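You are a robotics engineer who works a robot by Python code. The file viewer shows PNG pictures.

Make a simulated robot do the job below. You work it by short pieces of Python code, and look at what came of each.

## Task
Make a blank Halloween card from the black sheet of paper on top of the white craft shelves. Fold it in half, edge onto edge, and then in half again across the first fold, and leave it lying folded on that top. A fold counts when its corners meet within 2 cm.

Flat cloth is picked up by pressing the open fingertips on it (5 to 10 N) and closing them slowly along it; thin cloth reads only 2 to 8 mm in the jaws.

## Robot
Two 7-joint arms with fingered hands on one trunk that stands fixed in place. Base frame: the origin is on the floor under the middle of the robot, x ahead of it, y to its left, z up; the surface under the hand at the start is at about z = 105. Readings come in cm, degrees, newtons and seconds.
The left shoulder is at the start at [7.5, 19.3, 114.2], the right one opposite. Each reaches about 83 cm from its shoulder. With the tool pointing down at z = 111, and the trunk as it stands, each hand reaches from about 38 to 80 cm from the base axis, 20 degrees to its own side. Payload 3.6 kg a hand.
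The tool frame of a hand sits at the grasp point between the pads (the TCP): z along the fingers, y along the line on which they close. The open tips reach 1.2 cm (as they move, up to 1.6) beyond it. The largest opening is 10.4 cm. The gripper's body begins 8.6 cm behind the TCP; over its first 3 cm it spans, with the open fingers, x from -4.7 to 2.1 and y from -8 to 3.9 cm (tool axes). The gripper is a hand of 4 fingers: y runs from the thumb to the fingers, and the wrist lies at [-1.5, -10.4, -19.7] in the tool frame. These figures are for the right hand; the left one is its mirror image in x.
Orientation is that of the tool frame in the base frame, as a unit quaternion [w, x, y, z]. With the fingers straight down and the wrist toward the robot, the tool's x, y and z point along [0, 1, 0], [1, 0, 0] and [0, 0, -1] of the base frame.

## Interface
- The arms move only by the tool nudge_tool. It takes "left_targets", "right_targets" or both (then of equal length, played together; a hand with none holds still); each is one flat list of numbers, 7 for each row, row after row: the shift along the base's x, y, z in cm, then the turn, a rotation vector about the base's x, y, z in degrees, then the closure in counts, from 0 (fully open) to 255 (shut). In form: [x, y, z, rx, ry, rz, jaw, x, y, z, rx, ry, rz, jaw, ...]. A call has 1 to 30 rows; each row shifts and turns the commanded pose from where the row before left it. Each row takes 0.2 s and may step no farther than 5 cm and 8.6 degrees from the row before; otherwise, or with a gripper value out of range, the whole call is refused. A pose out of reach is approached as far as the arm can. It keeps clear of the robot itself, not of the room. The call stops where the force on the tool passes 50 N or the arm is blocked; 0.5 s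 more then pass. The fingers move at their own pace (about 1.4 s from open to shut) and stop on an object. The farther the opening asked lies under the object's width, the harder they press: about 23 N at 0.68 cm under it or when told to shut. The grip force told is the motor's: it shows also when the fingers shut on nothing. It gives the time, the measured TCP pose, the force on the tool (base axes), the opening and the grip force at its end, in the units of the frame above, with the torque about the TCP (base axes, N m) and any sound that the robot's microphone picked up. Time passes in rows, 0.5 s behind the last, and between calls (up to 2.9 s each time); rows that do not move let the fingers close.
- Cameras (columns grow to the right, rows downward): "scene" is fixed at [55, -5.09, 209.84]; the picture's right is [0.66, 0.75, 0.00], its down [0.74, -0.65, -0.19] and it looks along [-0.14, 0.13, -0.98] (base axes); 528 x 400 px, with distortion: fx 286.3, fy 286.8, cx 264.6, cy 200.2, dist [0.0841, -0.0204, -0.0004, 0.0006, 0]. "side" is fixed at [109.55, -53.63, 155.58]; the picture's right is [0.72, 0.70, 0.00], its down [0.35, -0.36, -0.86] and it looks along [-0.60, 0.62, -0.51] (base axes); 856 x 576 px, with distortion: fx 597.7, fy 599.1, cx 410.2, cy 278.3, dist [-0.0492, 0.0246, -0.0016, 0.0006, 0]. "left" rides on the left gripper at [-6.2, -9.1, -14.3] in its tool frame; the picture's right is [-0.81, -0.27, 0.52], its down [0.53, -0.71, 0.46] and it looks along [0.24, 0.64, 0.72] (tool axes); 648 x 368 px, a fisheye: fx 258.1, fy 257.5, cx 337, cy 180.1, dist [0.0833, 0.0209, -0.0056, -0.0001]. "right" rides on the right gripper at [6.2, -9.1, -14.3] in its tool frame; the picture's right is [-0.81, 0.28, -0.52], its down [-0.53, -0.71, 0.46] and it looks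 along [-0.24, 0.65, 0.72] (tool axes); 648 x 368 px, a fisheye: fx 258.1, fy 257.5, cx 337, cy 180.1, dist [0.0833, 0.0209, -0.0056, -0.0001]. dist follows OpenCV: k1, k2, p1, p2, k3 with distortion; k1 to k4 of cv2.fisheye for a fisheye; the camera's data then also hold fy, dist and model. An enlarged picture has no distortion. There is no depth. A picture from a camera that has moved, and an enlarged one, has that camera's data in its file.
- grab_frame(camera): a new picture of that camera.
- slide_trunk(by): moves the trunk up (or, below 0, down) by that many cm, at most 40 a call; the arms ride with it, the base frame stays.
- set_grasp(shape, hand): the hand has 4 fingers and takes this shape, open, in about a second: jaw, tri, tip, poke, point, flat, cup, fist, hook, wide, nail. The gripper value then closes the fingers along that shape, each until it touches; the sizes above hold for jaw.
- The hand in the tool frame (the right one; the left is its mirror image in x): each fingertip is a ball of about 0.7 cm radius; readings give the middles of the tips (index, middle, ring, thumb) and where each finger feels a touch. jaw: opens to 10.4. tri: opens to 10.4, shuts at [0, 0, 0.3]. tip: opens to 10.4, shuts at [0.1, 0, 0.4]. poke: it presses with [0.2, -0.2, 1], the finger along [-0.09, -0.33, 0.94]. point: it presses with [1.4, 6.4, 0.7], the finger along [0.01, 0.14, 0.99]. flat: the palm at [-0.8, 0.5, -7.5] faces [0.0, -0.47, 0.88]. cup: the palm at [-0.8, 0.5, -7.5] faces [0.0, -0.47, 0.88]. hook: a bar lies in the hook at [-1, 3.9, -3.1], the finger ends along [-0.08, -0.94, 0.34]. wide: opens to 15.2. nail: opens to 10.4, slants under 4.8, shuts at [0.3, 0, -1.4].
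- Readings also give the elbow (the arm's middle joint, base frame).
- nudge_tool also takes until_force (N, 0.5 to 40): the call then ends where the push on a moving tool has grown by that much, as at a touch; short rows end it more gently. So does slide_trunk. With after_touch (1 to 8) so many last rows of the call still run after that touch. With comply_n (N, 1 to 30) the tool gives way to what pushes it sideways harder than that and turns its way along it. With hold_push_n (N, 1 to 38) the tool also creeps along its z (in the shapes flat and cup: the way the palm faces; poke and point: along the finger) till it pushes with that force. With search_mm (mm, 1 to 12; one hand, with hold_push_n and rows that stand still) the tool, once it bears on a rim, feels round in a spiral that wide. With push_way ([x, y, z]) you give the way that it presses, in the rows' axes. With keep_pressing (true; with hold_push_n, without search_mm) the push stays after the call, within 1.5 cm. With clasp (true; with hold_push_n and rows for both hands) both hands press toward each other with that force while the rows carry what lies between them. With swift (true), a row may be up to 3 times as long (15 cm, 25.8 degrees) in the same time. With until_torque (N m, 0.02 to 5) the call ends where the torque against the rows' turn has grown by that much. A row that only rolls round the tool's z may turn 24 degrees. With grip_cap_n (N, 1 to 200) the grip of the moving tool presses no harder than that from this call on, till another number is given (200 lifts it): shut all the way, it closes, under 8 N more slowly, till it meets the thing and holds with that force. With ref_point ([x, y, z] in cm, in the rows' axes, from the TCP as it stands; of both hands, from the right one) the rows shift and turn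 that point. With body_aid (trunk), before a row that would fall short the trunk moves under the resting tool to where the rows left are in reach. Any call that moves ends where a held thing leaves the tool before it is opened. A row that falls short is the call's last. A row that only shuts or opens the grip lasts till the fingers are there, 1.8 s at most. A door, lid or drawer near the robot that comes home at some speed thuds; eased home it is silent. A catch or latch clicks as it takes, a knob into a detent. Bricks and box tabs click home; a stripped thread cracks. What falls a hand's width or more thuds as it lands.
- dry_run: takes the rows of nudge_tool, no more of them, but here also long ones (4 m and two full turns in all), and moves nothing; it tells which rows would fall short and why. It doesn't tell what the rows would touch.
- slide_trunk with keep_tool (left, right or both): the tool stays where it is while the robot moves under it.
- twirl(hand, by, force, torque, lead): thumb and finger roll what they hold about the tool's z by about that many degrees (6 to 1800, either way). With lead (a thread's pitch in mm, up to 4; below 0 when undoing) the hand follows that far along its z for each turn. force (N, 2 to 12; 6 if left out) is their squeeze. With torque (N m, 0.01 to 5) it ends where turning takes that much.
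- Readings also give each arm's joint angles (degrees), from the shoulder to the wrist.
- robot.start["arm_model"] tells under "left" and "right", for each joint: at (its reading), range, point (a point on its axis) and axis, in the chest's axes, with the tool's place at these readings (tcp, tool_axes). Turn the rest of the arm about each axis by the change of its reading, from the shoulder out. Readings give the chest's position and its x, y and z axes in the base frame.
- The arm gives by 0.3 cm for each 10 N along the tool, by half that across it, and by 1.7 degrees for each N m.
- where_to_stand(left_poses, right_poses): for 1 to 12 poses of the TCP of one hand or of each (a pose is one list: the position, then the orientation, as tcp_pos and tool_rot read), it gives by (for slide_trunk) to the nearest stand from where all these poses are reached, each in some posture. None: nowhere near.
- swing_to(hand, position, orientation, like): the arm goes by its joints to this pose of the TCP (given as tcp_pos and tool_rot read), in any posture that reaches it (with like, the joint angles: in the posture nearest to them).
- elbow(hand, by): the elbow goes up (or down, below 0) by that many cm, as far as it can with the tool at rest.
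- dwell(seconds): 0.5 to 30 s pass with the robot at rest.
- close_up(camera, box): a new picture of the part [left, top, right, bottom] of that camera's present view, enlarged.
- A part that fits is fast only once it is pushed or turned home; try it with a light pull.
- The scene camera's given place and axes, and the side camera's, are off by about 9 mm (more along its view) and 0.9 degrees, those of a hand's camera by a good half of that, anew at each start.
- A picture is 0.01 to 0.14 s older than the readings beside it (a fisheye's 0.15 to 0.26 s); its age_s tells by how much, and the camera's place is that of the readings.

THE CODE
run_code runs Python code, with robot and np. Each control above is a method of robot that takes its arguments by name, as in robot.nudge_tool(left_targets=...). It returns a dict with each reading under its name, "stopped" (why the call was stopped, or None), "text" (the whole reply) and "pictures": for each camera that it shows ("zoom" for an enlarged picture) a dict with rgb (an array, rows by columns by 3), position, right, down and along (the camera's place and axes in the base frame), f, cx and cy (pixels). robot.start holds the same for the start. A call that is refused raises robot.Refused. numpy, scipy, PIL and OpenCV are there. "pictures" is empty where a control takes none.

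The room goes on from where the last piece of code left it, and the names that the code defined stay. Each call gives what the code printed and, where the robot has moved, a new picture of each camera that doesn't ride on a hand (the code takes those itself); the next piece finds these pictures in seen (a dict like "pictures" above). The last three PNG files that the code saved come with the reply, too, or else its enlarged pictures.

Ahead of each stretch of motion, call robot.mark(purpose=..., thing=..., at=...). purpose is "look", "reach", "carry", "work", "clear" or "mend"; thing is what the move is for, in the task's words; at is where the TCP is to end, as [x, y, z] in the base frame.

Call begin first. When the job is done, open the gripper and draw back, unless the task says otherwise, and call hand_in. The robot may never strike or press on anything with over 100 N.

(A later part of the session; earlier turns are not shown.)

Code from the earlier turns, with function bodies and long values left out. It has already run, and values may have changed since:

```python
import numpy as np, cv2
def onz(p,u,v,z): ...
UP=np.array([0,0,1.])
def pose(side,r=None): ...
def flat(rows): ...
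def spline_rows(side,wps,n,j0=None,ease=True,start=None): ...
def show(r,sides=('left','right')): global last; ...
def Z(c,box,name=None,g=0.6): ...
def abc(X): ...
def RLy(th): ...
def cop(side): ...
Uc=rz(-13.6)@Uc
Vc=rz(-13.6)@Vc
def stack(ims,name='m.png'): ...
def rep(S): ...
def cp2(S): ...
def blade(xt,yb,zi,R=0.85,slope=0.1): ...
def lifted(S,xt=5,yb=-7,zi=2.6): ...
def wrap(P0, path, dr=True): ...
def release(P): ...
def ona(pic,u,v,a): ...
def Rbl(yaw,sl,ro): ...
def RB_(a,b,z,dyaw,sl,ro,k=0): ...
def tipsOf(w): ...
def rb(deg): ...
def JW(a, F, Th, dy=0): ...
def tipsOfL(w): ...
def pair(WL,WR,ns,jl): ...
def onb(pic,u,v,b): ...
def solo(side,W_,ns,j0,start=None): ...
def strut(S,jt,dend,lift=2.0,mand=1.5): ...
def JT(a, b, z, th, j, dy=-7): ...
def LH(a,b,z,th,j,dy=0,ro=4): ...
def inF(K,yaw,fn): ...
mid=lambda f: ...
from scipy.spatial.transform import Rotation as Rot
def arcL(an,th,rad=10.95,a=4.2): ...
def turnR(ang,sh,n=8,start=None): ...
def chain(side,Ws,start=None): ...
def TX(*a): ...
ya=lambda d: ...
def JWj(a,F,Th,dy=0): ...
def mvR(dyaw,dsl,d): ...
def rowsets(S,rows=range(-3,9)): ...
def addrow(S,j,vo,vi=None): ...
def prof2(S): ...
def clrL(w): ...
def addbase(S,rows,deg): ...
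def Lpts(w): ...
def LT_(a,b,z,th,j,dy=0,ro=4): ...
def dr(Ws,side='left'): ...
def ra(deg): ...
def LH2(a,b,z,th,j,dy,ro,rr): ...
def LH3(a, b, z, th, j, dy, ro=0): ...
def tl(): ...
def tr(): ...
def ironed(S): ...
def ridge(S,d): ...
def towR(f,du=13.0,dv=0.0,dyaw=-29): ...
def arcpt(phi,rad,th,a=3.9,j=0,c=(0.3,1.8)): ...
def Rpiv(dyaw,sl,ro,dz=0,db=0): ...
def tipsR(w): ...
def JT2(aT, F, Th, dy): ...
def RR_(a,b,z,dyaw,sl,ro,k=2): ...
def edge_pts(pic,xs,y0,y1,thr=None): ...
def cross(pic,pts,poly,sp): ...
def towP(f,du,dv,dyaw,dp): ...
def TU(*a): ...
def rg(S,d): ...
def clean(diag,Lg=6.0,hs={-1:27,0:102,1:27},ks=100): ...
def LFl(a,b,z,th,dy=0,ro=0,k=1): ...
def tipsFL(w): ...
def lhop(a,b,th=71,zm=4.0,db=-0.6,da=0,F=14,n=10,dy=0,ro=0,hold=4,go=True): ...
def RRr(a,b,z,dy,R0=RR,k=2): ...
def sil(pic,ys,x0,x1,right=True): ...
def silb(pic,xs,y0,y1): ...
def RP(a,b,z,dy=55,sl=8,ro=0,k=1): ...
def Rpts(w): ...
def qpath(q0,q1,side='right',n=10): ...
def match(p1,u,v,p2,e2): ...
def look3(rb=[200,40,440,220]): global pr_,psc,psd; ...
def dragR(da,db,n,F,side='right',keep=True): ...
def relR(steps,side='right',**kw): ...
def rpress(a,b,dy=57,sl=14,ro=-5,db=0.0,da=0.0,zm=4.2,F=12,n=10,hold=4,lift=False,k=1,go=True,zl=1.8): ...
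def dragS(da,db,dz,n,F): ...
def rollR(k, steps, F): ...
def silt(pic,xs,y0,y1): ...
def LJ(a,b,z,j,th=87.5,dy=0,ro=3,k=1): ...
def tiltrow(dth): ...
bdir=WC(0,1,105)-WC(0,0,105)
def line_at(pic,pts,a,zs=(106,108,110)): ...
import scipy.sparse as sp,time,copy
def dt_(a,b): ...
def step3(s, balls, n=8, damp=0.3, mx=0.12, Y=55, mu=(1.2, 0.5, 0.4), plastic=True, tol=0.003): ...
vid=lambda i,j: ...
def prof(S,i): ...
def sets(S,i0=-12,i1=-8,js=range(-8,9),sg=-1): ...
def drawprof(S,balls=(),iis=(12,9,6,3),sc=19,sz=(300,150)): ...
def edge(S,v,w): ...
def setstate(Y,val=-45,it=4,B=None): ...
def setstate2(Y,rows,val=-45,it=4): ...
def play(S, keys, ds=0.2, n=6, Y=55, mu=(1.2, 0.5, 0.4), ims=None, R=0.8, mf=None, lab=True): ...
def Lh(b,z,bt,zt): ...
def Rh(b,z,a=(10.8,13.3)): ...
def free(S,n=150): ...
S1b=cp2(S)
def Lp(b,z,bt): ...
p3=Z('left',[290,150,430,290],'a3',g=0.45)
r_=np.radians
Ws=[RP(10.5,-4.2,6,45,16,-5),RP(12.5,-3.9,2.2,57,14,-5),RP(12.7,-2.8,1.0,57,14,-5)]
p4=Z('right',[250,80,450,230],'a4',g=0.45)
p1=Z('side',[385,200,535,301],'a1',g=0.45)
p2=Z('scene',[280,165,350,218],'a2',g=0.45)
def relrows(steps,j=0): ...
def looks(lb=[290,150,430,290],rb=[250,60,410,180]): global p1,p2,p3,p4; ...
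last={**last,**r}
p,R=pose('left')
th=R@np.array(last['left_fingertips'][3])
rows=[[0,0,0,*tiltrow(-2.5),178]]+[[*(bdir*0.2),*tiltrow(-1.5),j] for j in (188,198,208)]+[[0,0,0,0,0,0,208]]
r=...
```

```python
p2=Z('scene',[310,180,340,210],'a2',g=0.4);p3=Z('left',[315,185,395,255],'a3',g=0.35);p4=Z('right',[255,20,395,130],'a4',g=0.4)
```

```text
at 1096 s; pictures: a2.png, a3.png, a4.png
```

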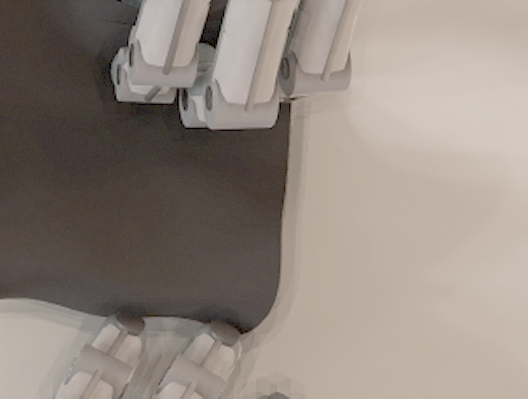

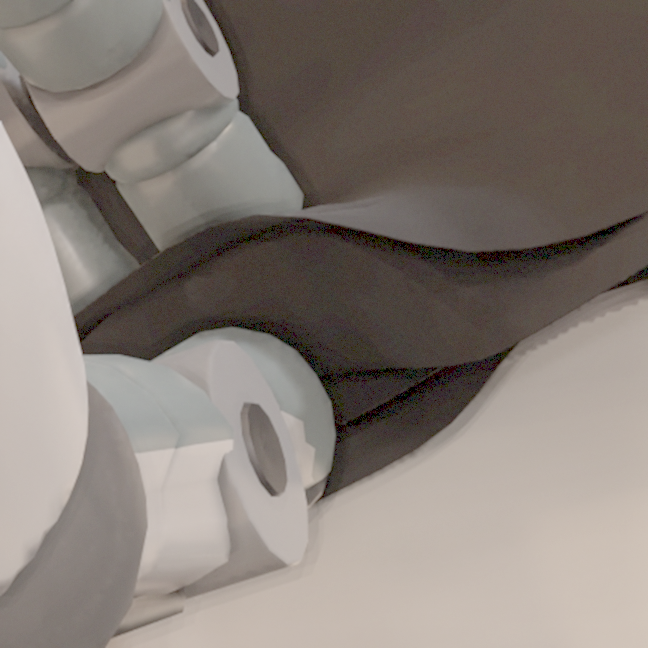

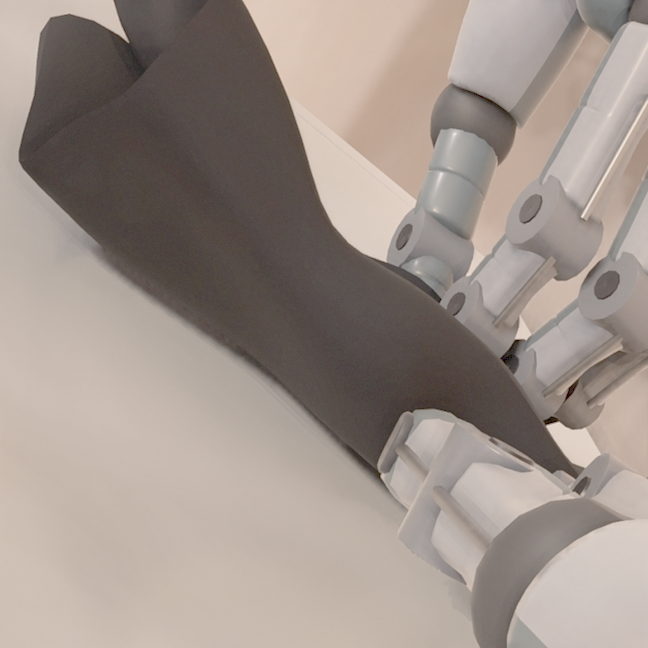

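```python
t=time.time();S=cp2(S1b)
for j,v in {2:0,1:0,0:0,-1:140,-2:25,-3:45,-4:-70}.items(): S.th0[S.line(j=j,ir=(-12,-6))]=-r_(v)
for j,v in {1:10,0:140,-1:40}.items(): S.th0[S.line(j=j,ir=(5,12))]=r_(v)
L=Lh(7.4,1.25,11.3,0.9)
for k in range(10): step3(S,[(np.array(c),0.8,np.zeros(3),1.0) for c in L],n=10,damp=0.05)
Sl=cp2(S);ims=[drawprof(S,iis=(12,10,8,5),sz=(300,110))];print(S.X[vid(-10,-1)].round(2),S.X[vid(-10,0)].round(2),rep(S))
v=S.X[vid(-10,-1)];b0=v[1]-0.8
keys=[L+Rh(*p) for p in ((b0-0.2,0.95),(b0+0.65,1.05),(b0+1.3,1.9))]
L2=Lh(8.7,1.15,11.3,0.9);keys.append(L2+Rh(b0+1.3,1.9))
ims=play(S,keys,ds=0.12,n=8,ims=ims);print(rep(S),time.time()-t);Sm=cp2(S);stack(ims)
```

```text
[12.67 -0.43  2.18] [12.69  0.32  1.17] ({'A': [15.0, 11.7, 0.2], 'B': [15.1, 11.7, 0.1], 'C': [15.1, 11.5, -0.0], 'D': [16.0, 9.0, 0.4], 'M1': [1.6, 10.9, 4.2], 'M2': [-0.1, 11.4, 0.7], 'K': [0.0, 0.1, 0.8], 'Ho': [15.2, 0.4, 1.2], 'Hi': [15.3, 0.5, 1.3]}, {'AD': 2.9, 'BC': 0.2, 'AB': 0.1, 'CD': 2.7, 'BD': 2.9, 'AC': 0.3, 'MM': 3.9, 'top': np.float64(4.2)})
({'A': [15.0, 11.9, 0.2], 'B': [15.1, 11.9, 0.1], 'C': [15.1, 11.6, -0.0], 'D': [15.9, 9.6, 0.4], 'M1': [1.3, 11.5, 3.5], 'M2': [-0.1, 11.6, 0.5], 'K': [0.0, 0.4, 1.3], 'Ho': [15.2, 1.0, 2.2], 'Hi': [15.3, 1.1, 2.2]}, {'AD': 2.5, 'BC': 0.3, 'AB': 0.1, 'CD': 2.2, 'BD': 2.5, 'AC': 0.4, 'MM': 3.3, 'top': np.float64(3.5)}) 23.541940689086914
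at 1096 s; pictures: m.png
```

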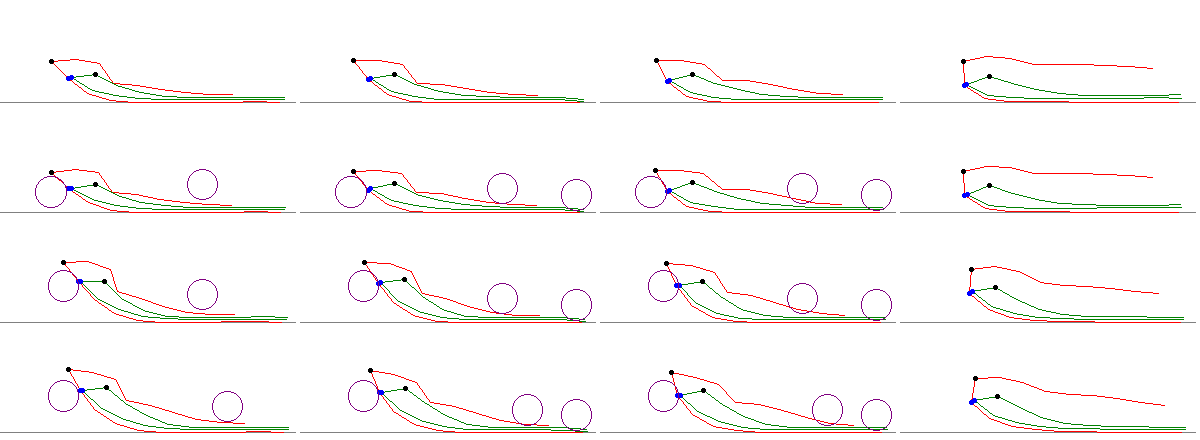

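```python
t=time.time();S=cp2(S1b);L=Lh(7.2,1.6,11.3,0.9)
play(S,[L+Rh(*p) for p in ((-2.4,1.9),(-1.2,2.0),(-0.2,2.0))],ds=0.15,n=8)
Lc=Lh(7.6,1.0,11.3,0.9);ims=play(S,[L+Rh(-0.2,2.0),Lc+Rh(-0.2,2.0)],ds=0.15,n=8);Sb=cp2(S)
for nm,path in (('direct',[(-0.2,2.0),(0.35,1.8),(0.8,1.35),(1.05,0.98)]),('mid',[(-0.2,2.0),(0.45,2.45),(0.9,1.6),(1.0,0.98)])):
    S=cp2(Sb);play(S,[Lc+Rh(*p) for p in path],ds=0.13,n=8,ims=ims);print(nm,sets(S),round(time.time()-t))
stack(ims)
```

```text
direct {-8: 0, -7: 0, -6: 0, -5: 0, -4: -60, -3: 0, -2: 10, -1: 89, 0: 37, 1: 8, 2: 0, 3: 0, 4: 0, 5: 0, 6: 0, 7: 0, 8: 0} 24
mid {-8: 0, -7: 0, -6: 0, -5: 0, -4: -60, -3: 0, -2: 10, -1: 83, 0: 22, 1: 24, 2: 0, 3: 0, 4: 0, 5: 0, 6: 0, 7: 0, 8: 0} 42
at 1096 s; pictures: m.png
```

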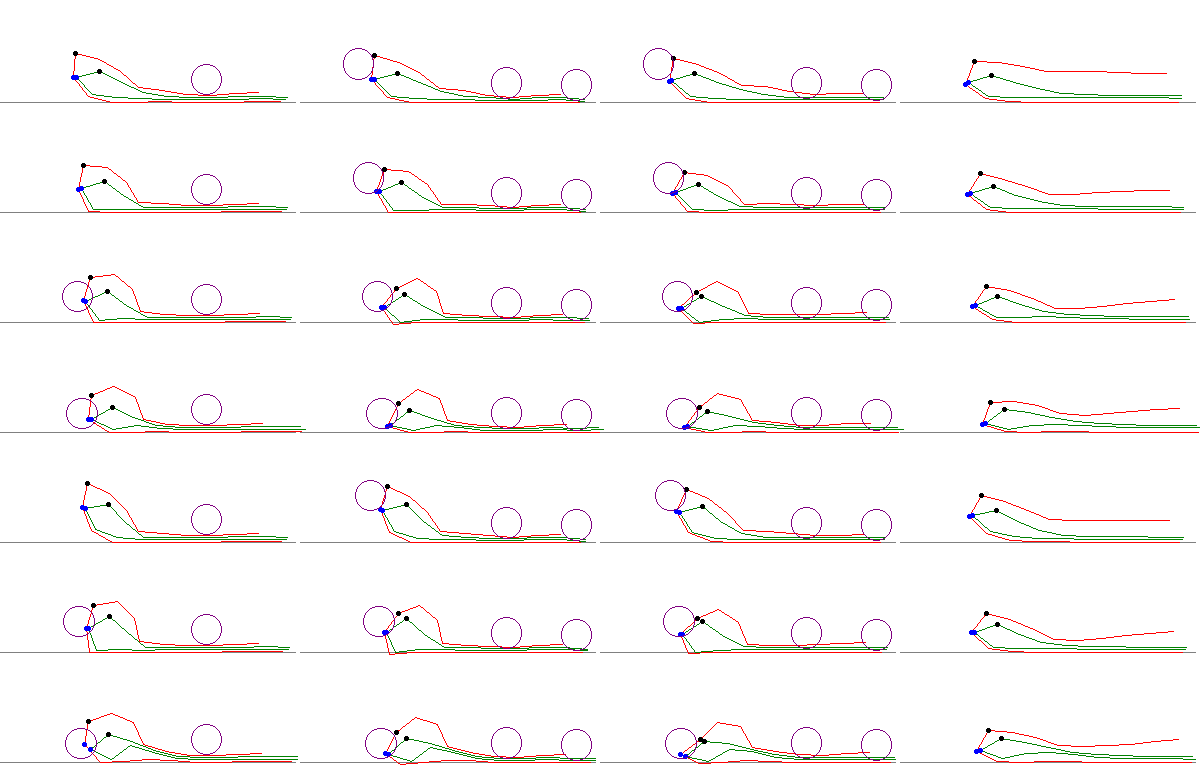

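```python
robot.mark(purpose='mend',thing='black sheet: crease of the second fold',at=RP(12.8,0.7,0.9,57,14,-5)[0].round(1).tolist())
r=robot.nudge_tool(right_targets=flat(relrows([(0,0,0.5),(0,0.05,0.6),(0,0.15,0.5)])));print(r['right_contact_force'],r['left_contact_force']);last={**last,**r};print(tl(),tr())
p1=Z('side',[440,215,520,275],'a1',g=0.45);p2=Z('scene',[295,175,345,213],'a2',g=0.45);p4=Z('right',[255,30,415,160],'a4',g=0.4)
```

```text
[0.4, 0.2, -0.6] [0.8, 0.1, 11.0]
[[11.2, 7.4, 106.21], [12.88, 7.54, 106.22], [14.57, 7.93, 106.29], [11.72, 9.66, 106.01]] [[10.22, 0.05, 108.42], [12.76, -0.3, 108.47], [14.15, -2.15, 108.82], [5.51, -2.18, 109.48]]
at 1097 s; pictures: scene, side, a1.png, a2.png, a4.png
```

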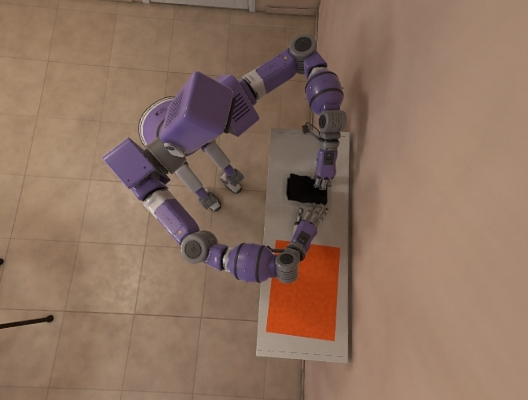

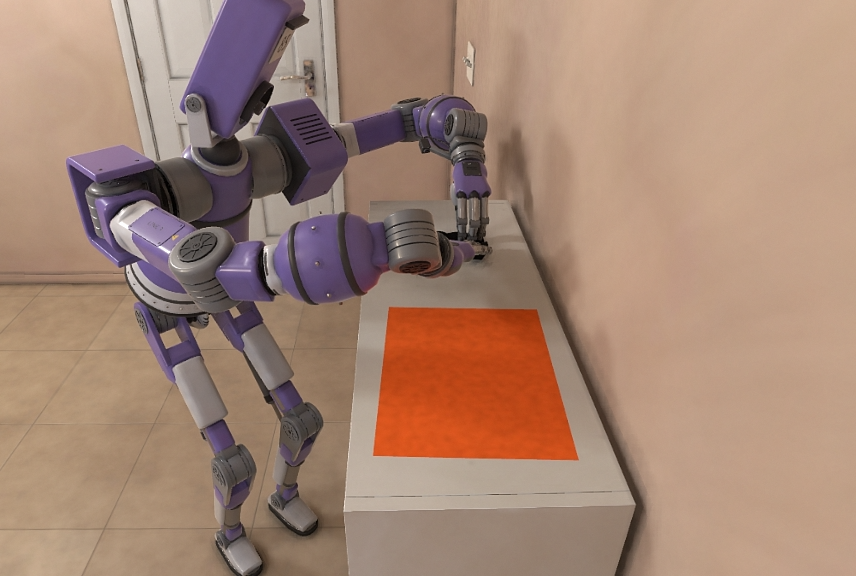

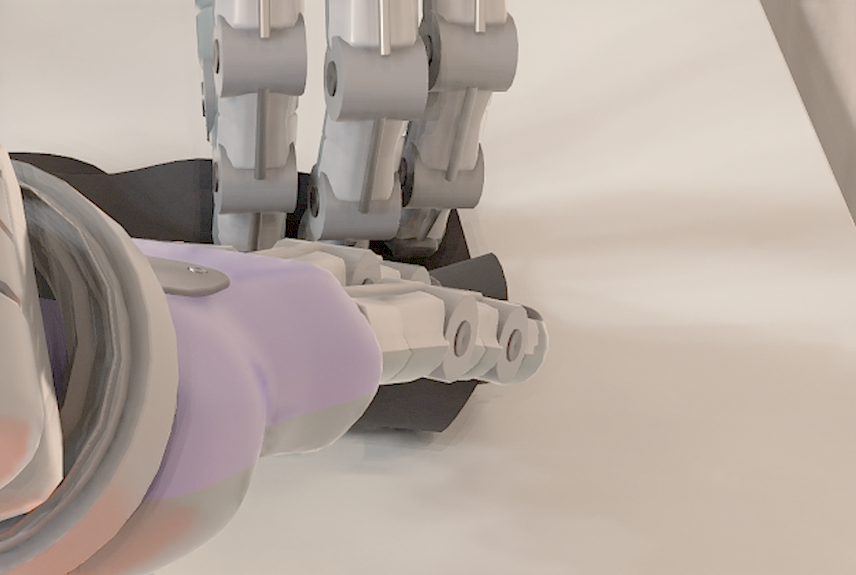

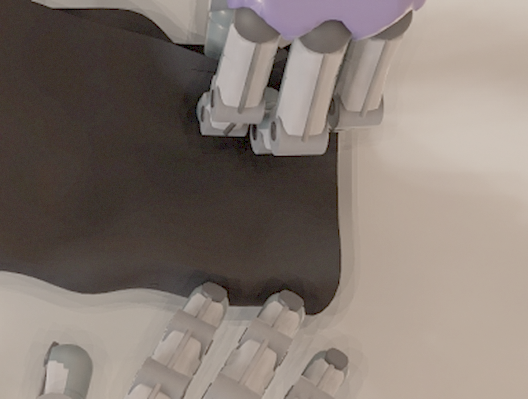

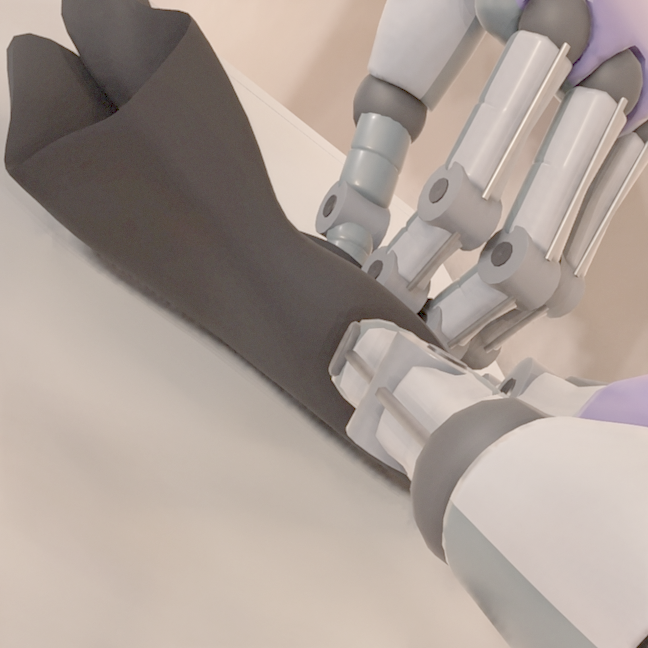

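```python
for nm,pp,uv in (('side bottom',p1,(443,431)),('side bottom2',p1,(370,428)),('side crest',p1,(492,253)),('scene rear',p2,(315,314)),('scene rear2',p2,(240,307)),('scene rear3',p2,(150,290)),('scene rear4',p2,(80,293)),('scene far edge',p2,(341,250)),('right rear',p4,(405,487)),('right rear',p4,(300,407)),('right rear',p4,(200,330))):
    print(nm,[abc(onz(pp,*uv,z)).round(1).tolist()[:2] for z in (105.2,106,107,108)])
```

```text
side bottom [[13.8, 1.2], [13.4, -0.3], [13.0, -2.1], [12.6, -3.9]]
side bottom2 [[12.5, 1.4], [12.1, -0.0], [11.7, -1.8], [11.4, -3.6]]
side crest [[16.1, 8.3], [15.8, 6.7], [15.3, 4.8], [14.8, 2.8]]
scene rear [[14.5, 0.2], [14.4, 0.1], [14.2, -0.1], [13.9, -0.2]]
scene rear2 [[11.9, 0.5], [11.8, 0.3], [11.6, 0.2], [11.4, 0.0]]
scene rear3 [[8.8, 1.1], [8.7, 0.9], [8.5, 0.8], [8.4, 0.6]]
scene rear4 [[6.4, 1.0], [6.3, 0.8], [6.1, 0.7], [6.0, 0.5]]
scene far edge [[15.5, 2.5], [15.3, 2.3], [15.1, 2.2], [14.9, 2.0]]
right rear [[13.0, 2.4], [11.5, 1.0], [9.6, -0.8], [7.8, -2.6]]
right rear [[9.5, 3.9], [8.3, 2.3], [6.8, 0.4], [5.3, -1.5]]
right rear [[6.6, 5.2], [5.6, 3.5], [4.4, 1.5], [3.2, -0.6]]
at 1097 s; pictures: none, as the robot has not moved
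```

```python
def clampS(S,b=7.3,ar=(11,15.5),layers=None):
    S.pins={}
    for v in range(S.N):
        x=S.X[v]
        if abs(x[1]-b)<0.66 and ar[0]<=x[0]<=ar[1] and (layers is None or layers(S.I[v],S.J[v])): S.pins[v]=x.copy()
t=time.time();S=cp2(S1b);Lc=Lh(7.3,1.0,11.3,0.9)
play(S,[Lh(7.2,1.6,11.3,0.9),Lc],ds=0.15,n=8);clampS(S);Sc=cp2(S);v=S.X[vid(-10,-1)];print(v.round(2),S.X[vid(-10,0)].round(2),len(S.pins))
ims=[]
for nm,path in (('above',[(v[1]-0.7,v[2]+0.9),(v[1]-0.5,v[2]+0.35),(-0.3,2.15),(0.45,1.7),(0.9,1.0)]),):
    S=cp2(Sc);play(S,[Lc+Rh(*p) for p in path],ds=0.1,n=8,ims=ims);print(nm,sets(S),round(time.time()-t))
S.pins={};Sf=free(S);print(rep(Sf));stack(ims+[drawprof(Sf,sz=(300,150))])
```

```text
[12.73 -0.26  2.33] [12.75  0.31  1.19] 17
above {-8: 0, -7: 0, -6: 0, -5: 0, -4: -60, -3: 59, -2: 10, -1: 17, 0: 120, 1: -10, 2: 0, 3: 0, 4: 0, 5: 0, 6: 0, 7: 0, 8: 0} 24
({'A': [14.3, 12.8, 3.0], 'B': [14.2, 13.1, 2.0], 'C': [15.6, 11.0, -0.0], 'D': [16.1, 8.7, 5.4], 'M1': [1.0, 9.6, 7.5], 'M2': [0.3, 12.0, 0.0], 'K': [-0.1, 0.5, 0.6], 'Ho': [15.0, -0.4, 0.0], 'Hi': [15.2, 1.9, 0.3]}, {'AD': 5.1, 'BC': 3.2, 'AB': 1.0, 'CD': 5.9, 'BD': 5.9, 'AC': 3.7, 'MM': 7.9, 'top': np.float64(7.5)})
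at 1097 s; pictures: m.png
```

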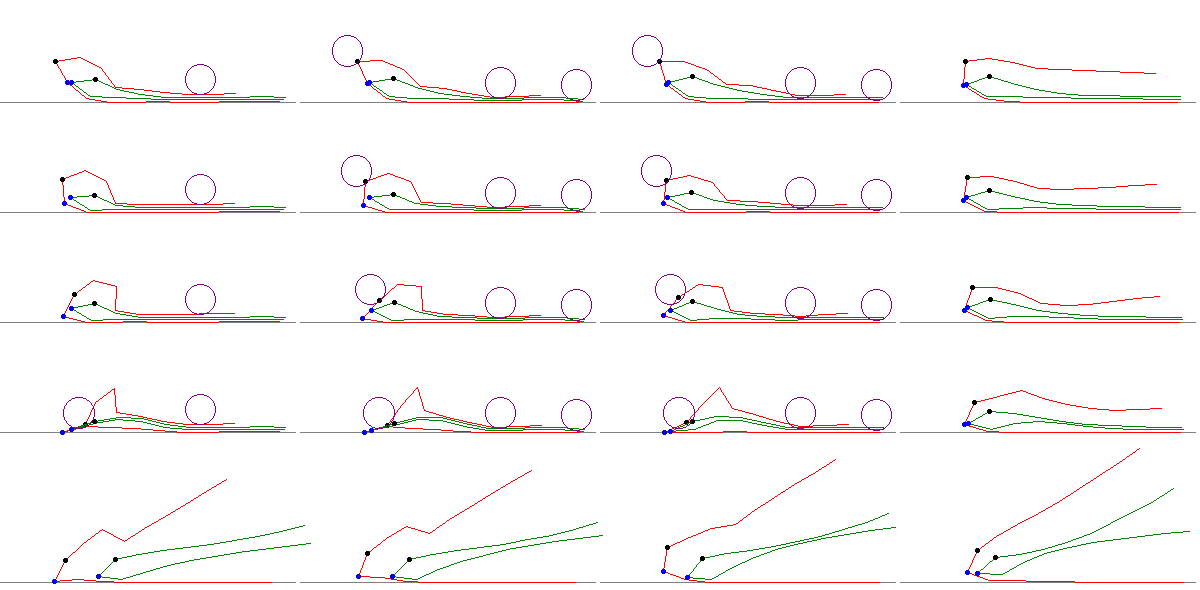

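```python
Sp=cp2(S);ims=[]
def table(S,js=range(-6,4)):
    for j in js: print(j,(-np.degrees(S.th0[S.line(j=j,ir=(-12,0))])).round(0).astype(int)[::-1].tolist(),np.degrees(S.th0[S.line(j=j,ir=(0,12))]).round(0).astype(int).tolist())
table(Sp)
a,b=Sp.hg[:,0],Sp.hg[:,1];dg=(Sp.I[a]!=Sp.I[b])&(Sp.J[a]!=Sp.J[b])
print([(int(Sp.I[a[k]]),int(Sp.J[a[k]]),int(np.degrees(Sp.th0[k]))) for k in np.where(dg&(abs(Sp.th0)>0.15))[0]])
S=cp2(Sp)
for k in range(5):
    step3(S,[],n=30,plastic=False,mu=(0,0,0),damp=0.3,mx=0.1);print(rep(S)[0]);ims.append(drawprof(S,sz=(300,130)))
stack(ims)
```

```text
-6 [0, 0, 0, 0, 0, 0, 0, 0, 0, 0, 0, 0] [0, 0, 0, 0, 0, 0, 0, 0, 0, 0, 0, 0]
-5 [0, 0, 0, 0, 0, 0, 0, 0, 0, 0, 0, 0] [0, 0, 0, 0, 0, 0, 0, 0, 0, 0, 0, 0]
-4 [0, 0, 0, 0, 0, 0, -60, -60, -60, -60, -60, -60] [0, 0, 0, 0, 0, 0, 0, 0, 0, 0, 0, 0]
-3 [0, 0, 0, 0, 0, 0, 9, 39, 54, 60, 62, 61] [0, 0, 0, 0, 0, 0, 0, 0, 0, 0, 0, 0]
-2 [0, 0, 0, 0, 0, 10, 10, 10, 10, 10, 10, 10] [0, 0, 0, 0, 0, 0, 0, 0, 0, 0, 0, 0]
-1 [30, 30, 30, 30, 30, 100, 86, 51, 23, 17, 16, 12] [30, 30, 30, 30, 30, 30, 30, 30, 30, 30, 30, 30]
0 [123, 123, 123, 123, 47, 47, 56, 75, 113, 123, 123, 122] [123, 123, 123, 123, 123, 123, 123, 123, 123, 123, 124, 123]
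1 [30, 30, 30, 30, -10, -10, -10, -10, -10, -10, -10, -10] [30, 30, 30, 30, 30, 30, 30, 30, 30, 30, 30, 30]
2 [0, 0, 0, 0, 0, 0, 0, 0, 0, 0, 0, 0] [0, 0, 0, 0, 0, 0, 0, 0, 0, 0, 0, 0]
3 [0, 0, 0, 0, 0, 0, 0, 0, 0, 0, 0, 0] [0, 0, 0, 0, 0, 0, 0, 0, 0, 0, 0, 0]
[]
{'A': [14.7, 12.3, 0.2], 'B': [14.8, 12.3, 0.1], 'C': [15.6, 10.8, -0.0], 'D': [15.7, 10.2, 0.7], 'M1': [1.1, 10.9, 4.9], 'M2': [0.3, 11.6, 0.1], 'K': [0.0, 0.3, 1.0], 'Ho': [15.1, -0.7, 0.0], 'Hi': [15.4, 0.9, 0.2]}
{'A': [14.6, 12.5, 1.0], 'B': [14.6, 12.7, 0.9], 'C': [15.7, 10.7, 0.0], 'D': [16.1, 9.4, 3.4], 'M1': [1.2, 10.4, 6.2], 'M2': [0.4, 11.7, -0.0], 'K': [0.0, 0.3, 1.0], 'Ho': [15.1, -0.7, 0.4], 'Hi': [15.4, 1.4, 0.5]}
{'A': [14.5, 12.5, 2.9], 'B': [14.5, 12.8, 2.0], 'C': [15.8, 10.8, -0.0], 'D': [16.2, 8.6, 5.3], 'M1': [1.2, 9.6, 7.4], 'M2': [0.5, 11.9, 0.0], 'K': [-0.0, 0.5, 0.6], 'Ho': [15.1, -0.6, 0.0], 'Hi': [15.3, 1.6, 0.3]}
{'A': [14.5, 12.6, 2.9], 'B': [14.5, 12.9, 2.0], 'C': [15.8, 10.8, -0.0], 'D': [16.3, 8.5, 5.3], 'M1': [1.2, 9.6, 7.4], 'M2': [0.5, 11.9, 0.0], 'K': [-0.0, 0.5, 0.6], 'Ho': [15.1, -0.6, 0.0], 'Hi': [15.3, 1.7, 0.3]}
{'A': [14.5, 12.5, 2.9], 'B': [14.5, 12.8, 2.0], 'C': [15.8, 10.9, -0.0], 'D': [16.2, 8.6, 5.3], 'M1': [1.2, 9.6, 7.4], 'M2': [0.5, 11.9, 0.0], 'K': [-0.0, 0.5, 0.6], 'Ho': [15.1, -0.5, 0.0], 'Hi': [15.3, 1.6, 0.3]}
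at 1097 s; pictures: m.png
```

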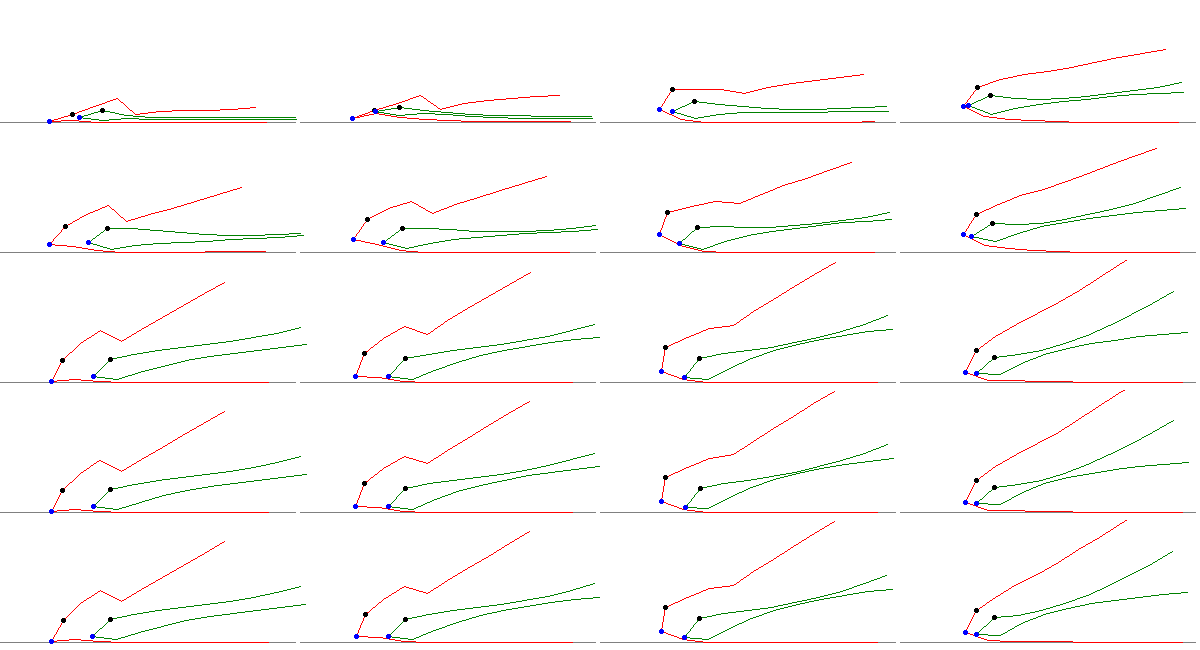

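```python
def thetaL():
    R=pose('left')[1];return min(np.arange(55,110,0.5),key=lambda t:Rot.from_matrix(R@(rb(3)@RLy(t)).T).magnitude())
print(thetaL())
p,R=pose('left');th=R@np.array(last['left_fingertips'][3]);d=(86.5-thetaL())/4
rows=[[0,0,0,*tiltrow(d),208]]*2+[[*(-bdir*0.14),*tiltrow(d),j] for j in (198,188)]+[[*(-bdir*0.16),0,0,0,177],[0,0,0,0,0,0,177]]
print(robot.dry_run(left_targets=flat(rows))['text'][:100])
robot.mark(purpose='mend',thing='black sheet: smooth it flat',at=(p-bdir*0.6).round(1).tolist())
r=robot.nudge_tool(left_targets=flat(rows),hold_push_n=16,push_way=[0,0,-1],ref_point=th.round(2).tolist(),keep_pressing=True);show(r,('left',));print(tl(),abc(cop('left')).round(1),tr(),thetaL())
looks([290,120,450,290])
```

```text
74.0
every row is in reach
left fingertips at the last pose, as now bent (base frame): [[48.5, 24.4, 105.
t 1099.1 stopped None
left tcp uvz [ 16.02  14.76 106.08] F [3.8, -3.7, 19.0] T [0.16, 0.21, 0.0] gap 3.62 grip 6.2 q [-9.8, 104.7, 53.2, 112.3, 113.0, -56.6, -7.8] elbow [-23.33   9.92 120.68]
   tips [[18.81, 14.25, 105.85], [18.56, 15.99, 105.87], [18.18, 17.48, 106.12], [14.06, 14.59, 105.85]]
  | left_still pressing with: 16
  | left_touch: [-, -, -, [-0.51, -2.19, 1.1]]
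  | left joints allow a turn about the tool's z of: [160.0, -170.0]
  | chest position: [5.84, -0.08, 115.16]
[[11.31, 5.55, 105.85], [13.05, 5.75, 105.87], [14.55, 6.09, 106.12], [11.78, 10.29, 105.85]] [ 11.8  10.  105. ] [[10.19, 0.01, 108.42], [12.72, -0.34, 108.47], [14.12, -2.19, 108.82], [5.47, -2.22, 109.48]] 86.0
at 1100 s; pictures: scene, side, a1.png, a2.png, a3.png
```

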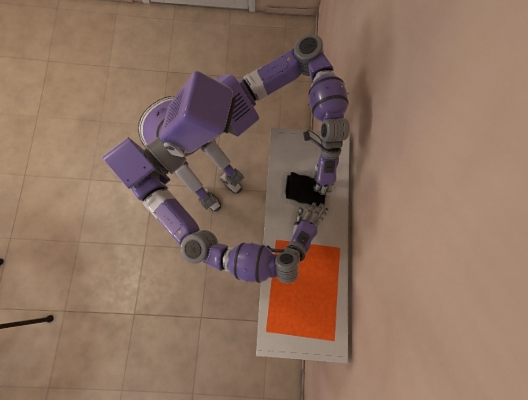

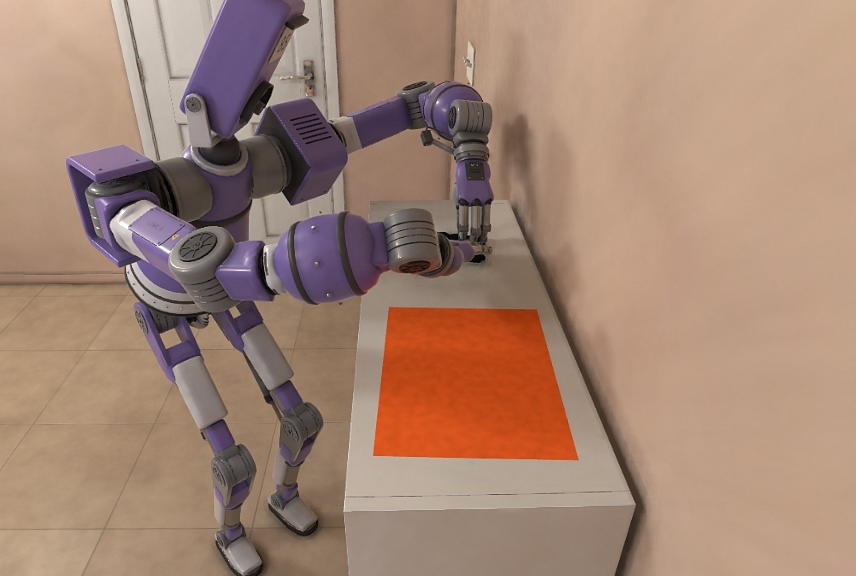

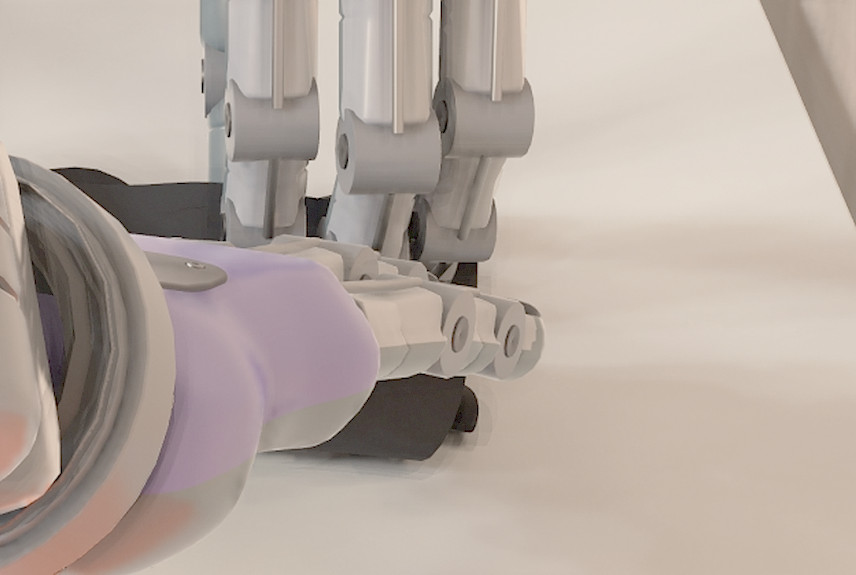

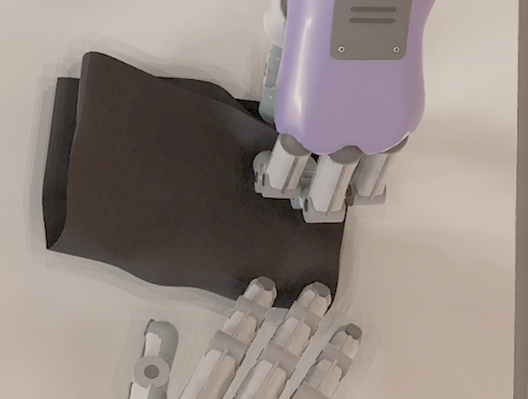

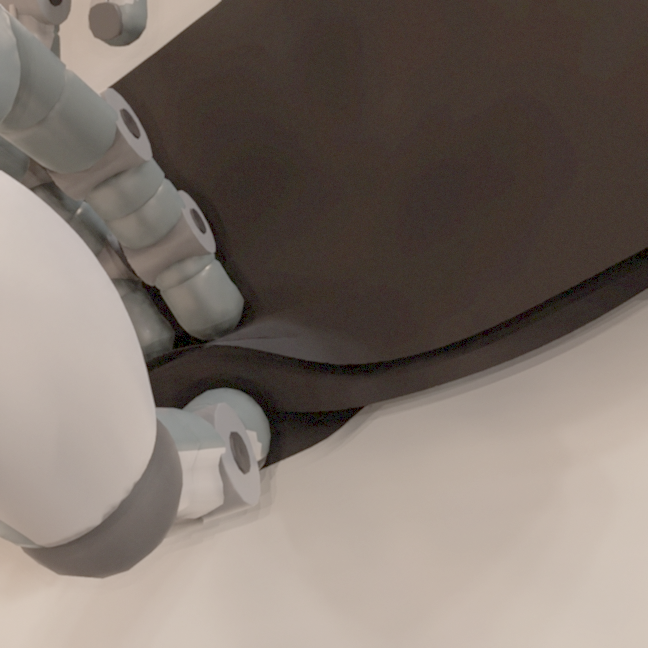

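```python
for uv in ((47,248),(100,263),(150,281),(200,289),(235,298),(285,308),(330,310)):
    print('scene',[abc(onz(p2,*uv,z)).round(1).tolist()[:2] for z in (106,107,108)])
for uv in ((424,459),(360,456),(300,451),(472,431),(478,410)):
    print('side',[abc(onz(p1,*uv,z)).round(1).tolist()[:2] for z in (105.2,106,107)])
p2=Z('scene',[305,188,335,211],'a2',g=0.4);p4=Z('right',[245,20,415,170],'a4',g=0.4)
```

```text
scene [[0.4, 2.7], [0.3, 2.5], [0.2, 2.3]]
scene [[2.9, 1.9], [2.8, 1.7], [2.7, 1.6]]
scene [[5.3, 1.0], [5.2, 0.9], [5.1, 0.7]]
scene [[7.7, 0.6], [7.6, 0.5], [7.4, 0.3]]
scene [[9.4, 0.2], [9.2, 0.0], [9.1, -0.1]]
scene [[11.8, -0.3], [11.6, -0.4], [11.4, -0.6]]
scene [[13.9, -0.4], [13.7, -0.5], [13.5, -0.7]]
side [[13.2, 0.2], [12.9, -1.3], [12.5, -3.0]]
side [[12.1, 0.4], [11.8, -1.0], [11.4, -2.8]]
side [[11.0, 0.7], [10.7, -0.8], [10.4, -2.6]]
side [[14.3, 1.1], [14.0, -0.3], [13.5, -2.1]]
side [[14.6, 1.9], [14.2, 0.5], [13.8, -1.3]]
at 1100 s; pictures: a2.png, a4.png
```

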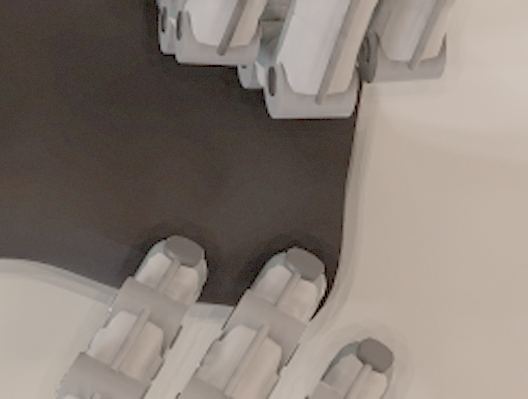

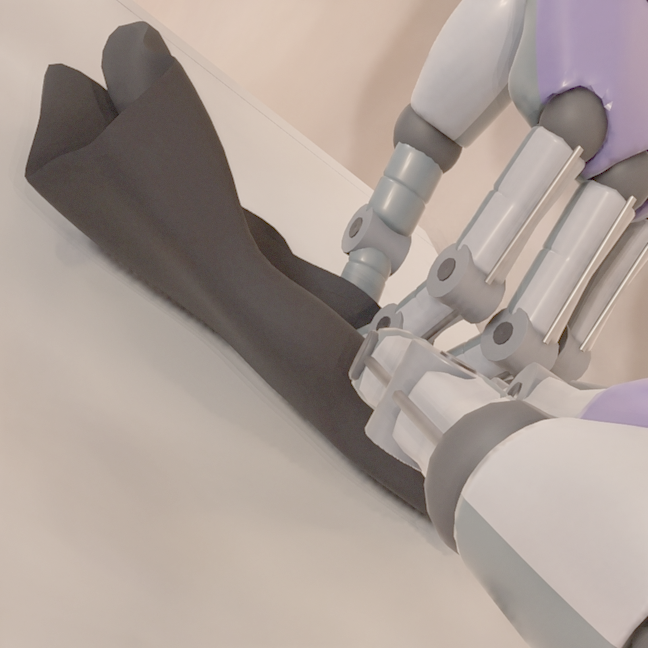

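```python
def rpath(pts,ns,dy=57,sl=14,ro=-5,start=None,**kw):
    global last
    Ws=[RP(a,b,z,dy,sl,ro) for a,b,z in pts]
    rows=solo('right',Ws,ns,0,start=start or pose('right'))
    r=robot.nudge_tool(right_targets=flat(rows),**kw);last={**last,**r};print(r['stopped'],'R',r['right_contact_force'],'L',r['left_contact_force']);print(tl(),tr());return Ws[-1]
robot.mark(purpose='mend',thing='black sheet: crease of the second fold',at=RP(12.5,1.0,0.9,57,14,-5)[0].round(1).tolist())
w=rpath([(12.5,-1.7,3.0),(12.4,-2.3,1.9),(12.35,-1.9,1.25),(12.35,-1.3,1.3),(12.4,-0.6,1.85),(12.4,-0.1,1.9)],[2,1,1,1,2,1])
p1=Z('side',[440,215,520,275],'a1',g=0.45);p2=Z('scene',[295,175,345,213],'a2',g=0.45);p4=Z('right',[255,30,415,160],'a4',g=0.4)
```

```text
None R [0.9, -1.4, 1.0] L [-0.8, 1.1, 17.7]
[[11.21, 6.74, 105.96], [12.9, 6.73, 105.85], [14.48, 6.99, 105.97], [11.75, 9.71, 105.92]] [[10.01, 0.13, 107.05], [12.42, -0.16, 107.12], [13.81, -2.0, 107.46], [5.17, -2.03, 108.11]]
at 1102 s; pictures: scene, side, a1.png, a2.png, a4.png
```

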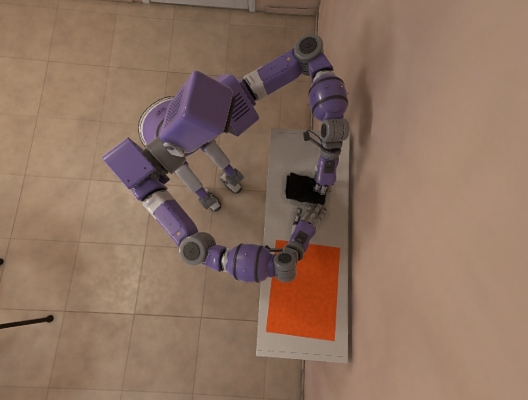

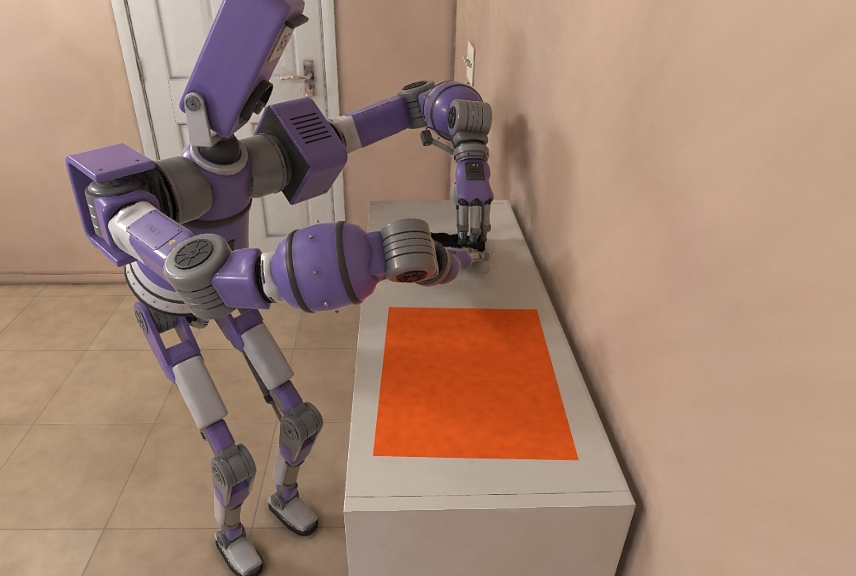

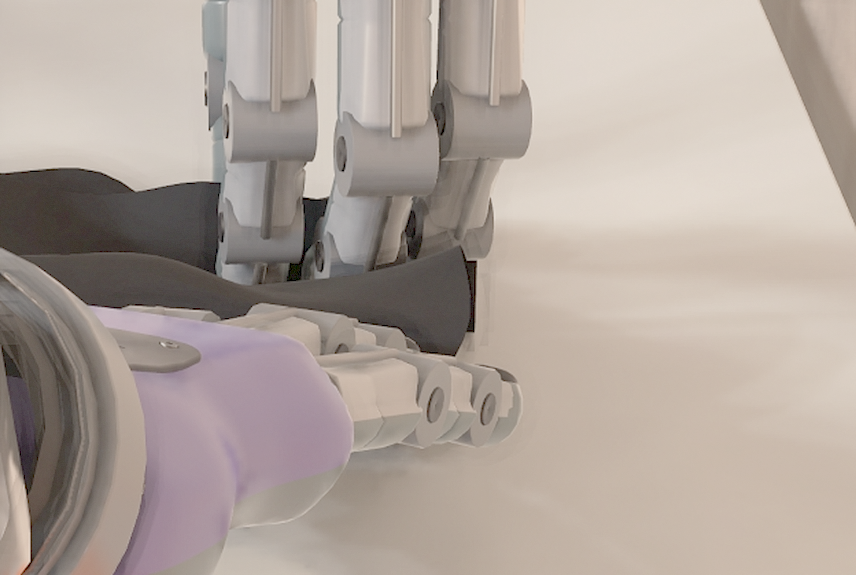

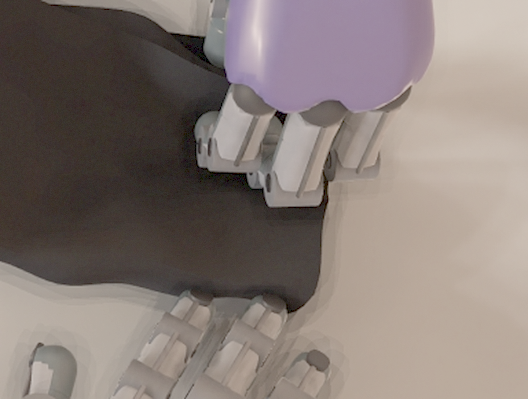

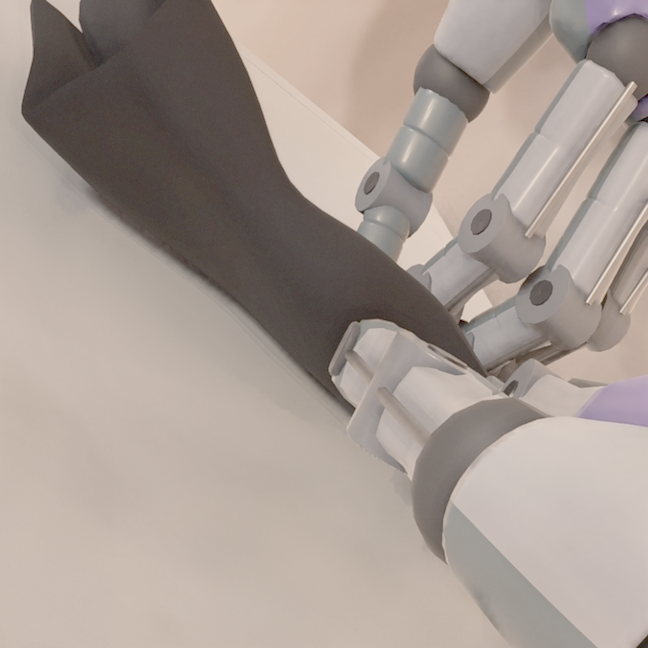

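```python
w=rpath([(12.4,0.45,1.8),(12.45,0.9,1.35),(12.45,1.05,0.8)],[1,1,2],start=w[:2])
r=robot.nudge_tool(right_targets=[0,0,0,0,0,0,0]*4,hold_push_n=16,push_way=[0,0,-1],keep_pressing=True);show(r);print(tl(),tr(),abc(cop('right')).round(1))
p1=Z('side',[440,215,520,275],'a1',g=0.45);p2=Z('scene',[295,175,345,213],'a2',g=0.45);p4=Z('right',[255,30,415,160],'a4',g=0.4)
```

```text
None R [3.4, -3.6, 4.1] L [-1.4, 1.3, 16.4]
[[11.21, 6.74, 105.97], [12.9, 6.73, 105.86], [14.48, 6.99, 105.98], [11.75, 9.71, 105.93]] [[10.14, 1.3, 106.31], [12.64, 0.9, 106.08], [14.02, -0.99, 106.56], [5.37, -0.99, 107.17]]
t 1104.5 stopped None
left tcp uvz [ 15.78  14.71 106.08] F [-0.4, 2.9, 16.6] T [0.02, 0.04, 0.06] gap 2.54 grip 0.2 q [-9.9, 104.3, 53.0, 112.5, 112.7, -56.5, -7.8] elbow [-23.88   9.71 120.83]
   tips [[17.63, 14.12, 105.97], [17.6, 15.8, 105.86], [17.29, 17.37, 105.98], [14.65, 14.57, 105.93]]
right tcp uvz [ 31.52  10.14 100.78] F [4.1, -4.9, 7.1] T [0.93, 0.56, -0.15] gap 0.01 grip 0.0 q [113.5, 8.0, -69.8, 55.6, 118.6, -73.2, -66.0] elbow [ 40.91 -25.63 111.77]
   tips [[23.24, 13.24, 105.94], [23.49, 15.69, 105.76], [25.47, 17.11, 106.01], [25.66, 8.46, 106.53]]
  | left_mean force: [-0.2, 2.34, 16.1]
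  | left_still pressing with: 16
  | left_touch: [-, -, -, [-0.4, -1.39, 0.99]]
  | right_mean force: [4.15, -4.21, 6.72]
  | right_still pressing with: 16
  | right joints allow a turn about the tool's z of: [190.0, -20.0]
  | chest position: [5.75, -0.06, 115.28]
[[11.21, 6.73, 105.97], [12.89, 6.72, 105.86], [14.47, 6.99, 105.98], [11.74, 9.7, 105.93]] [[10.18, 1.15, 105.94], [12.62, 0.84, 105.76], [13.99, -1.18, 106.01], [5.34, -1.14, 106.53]] [ 10.9   3.7 105. ]
at 1105 s; pictures: scene, side, a1.png, a2.png, a4.png
```

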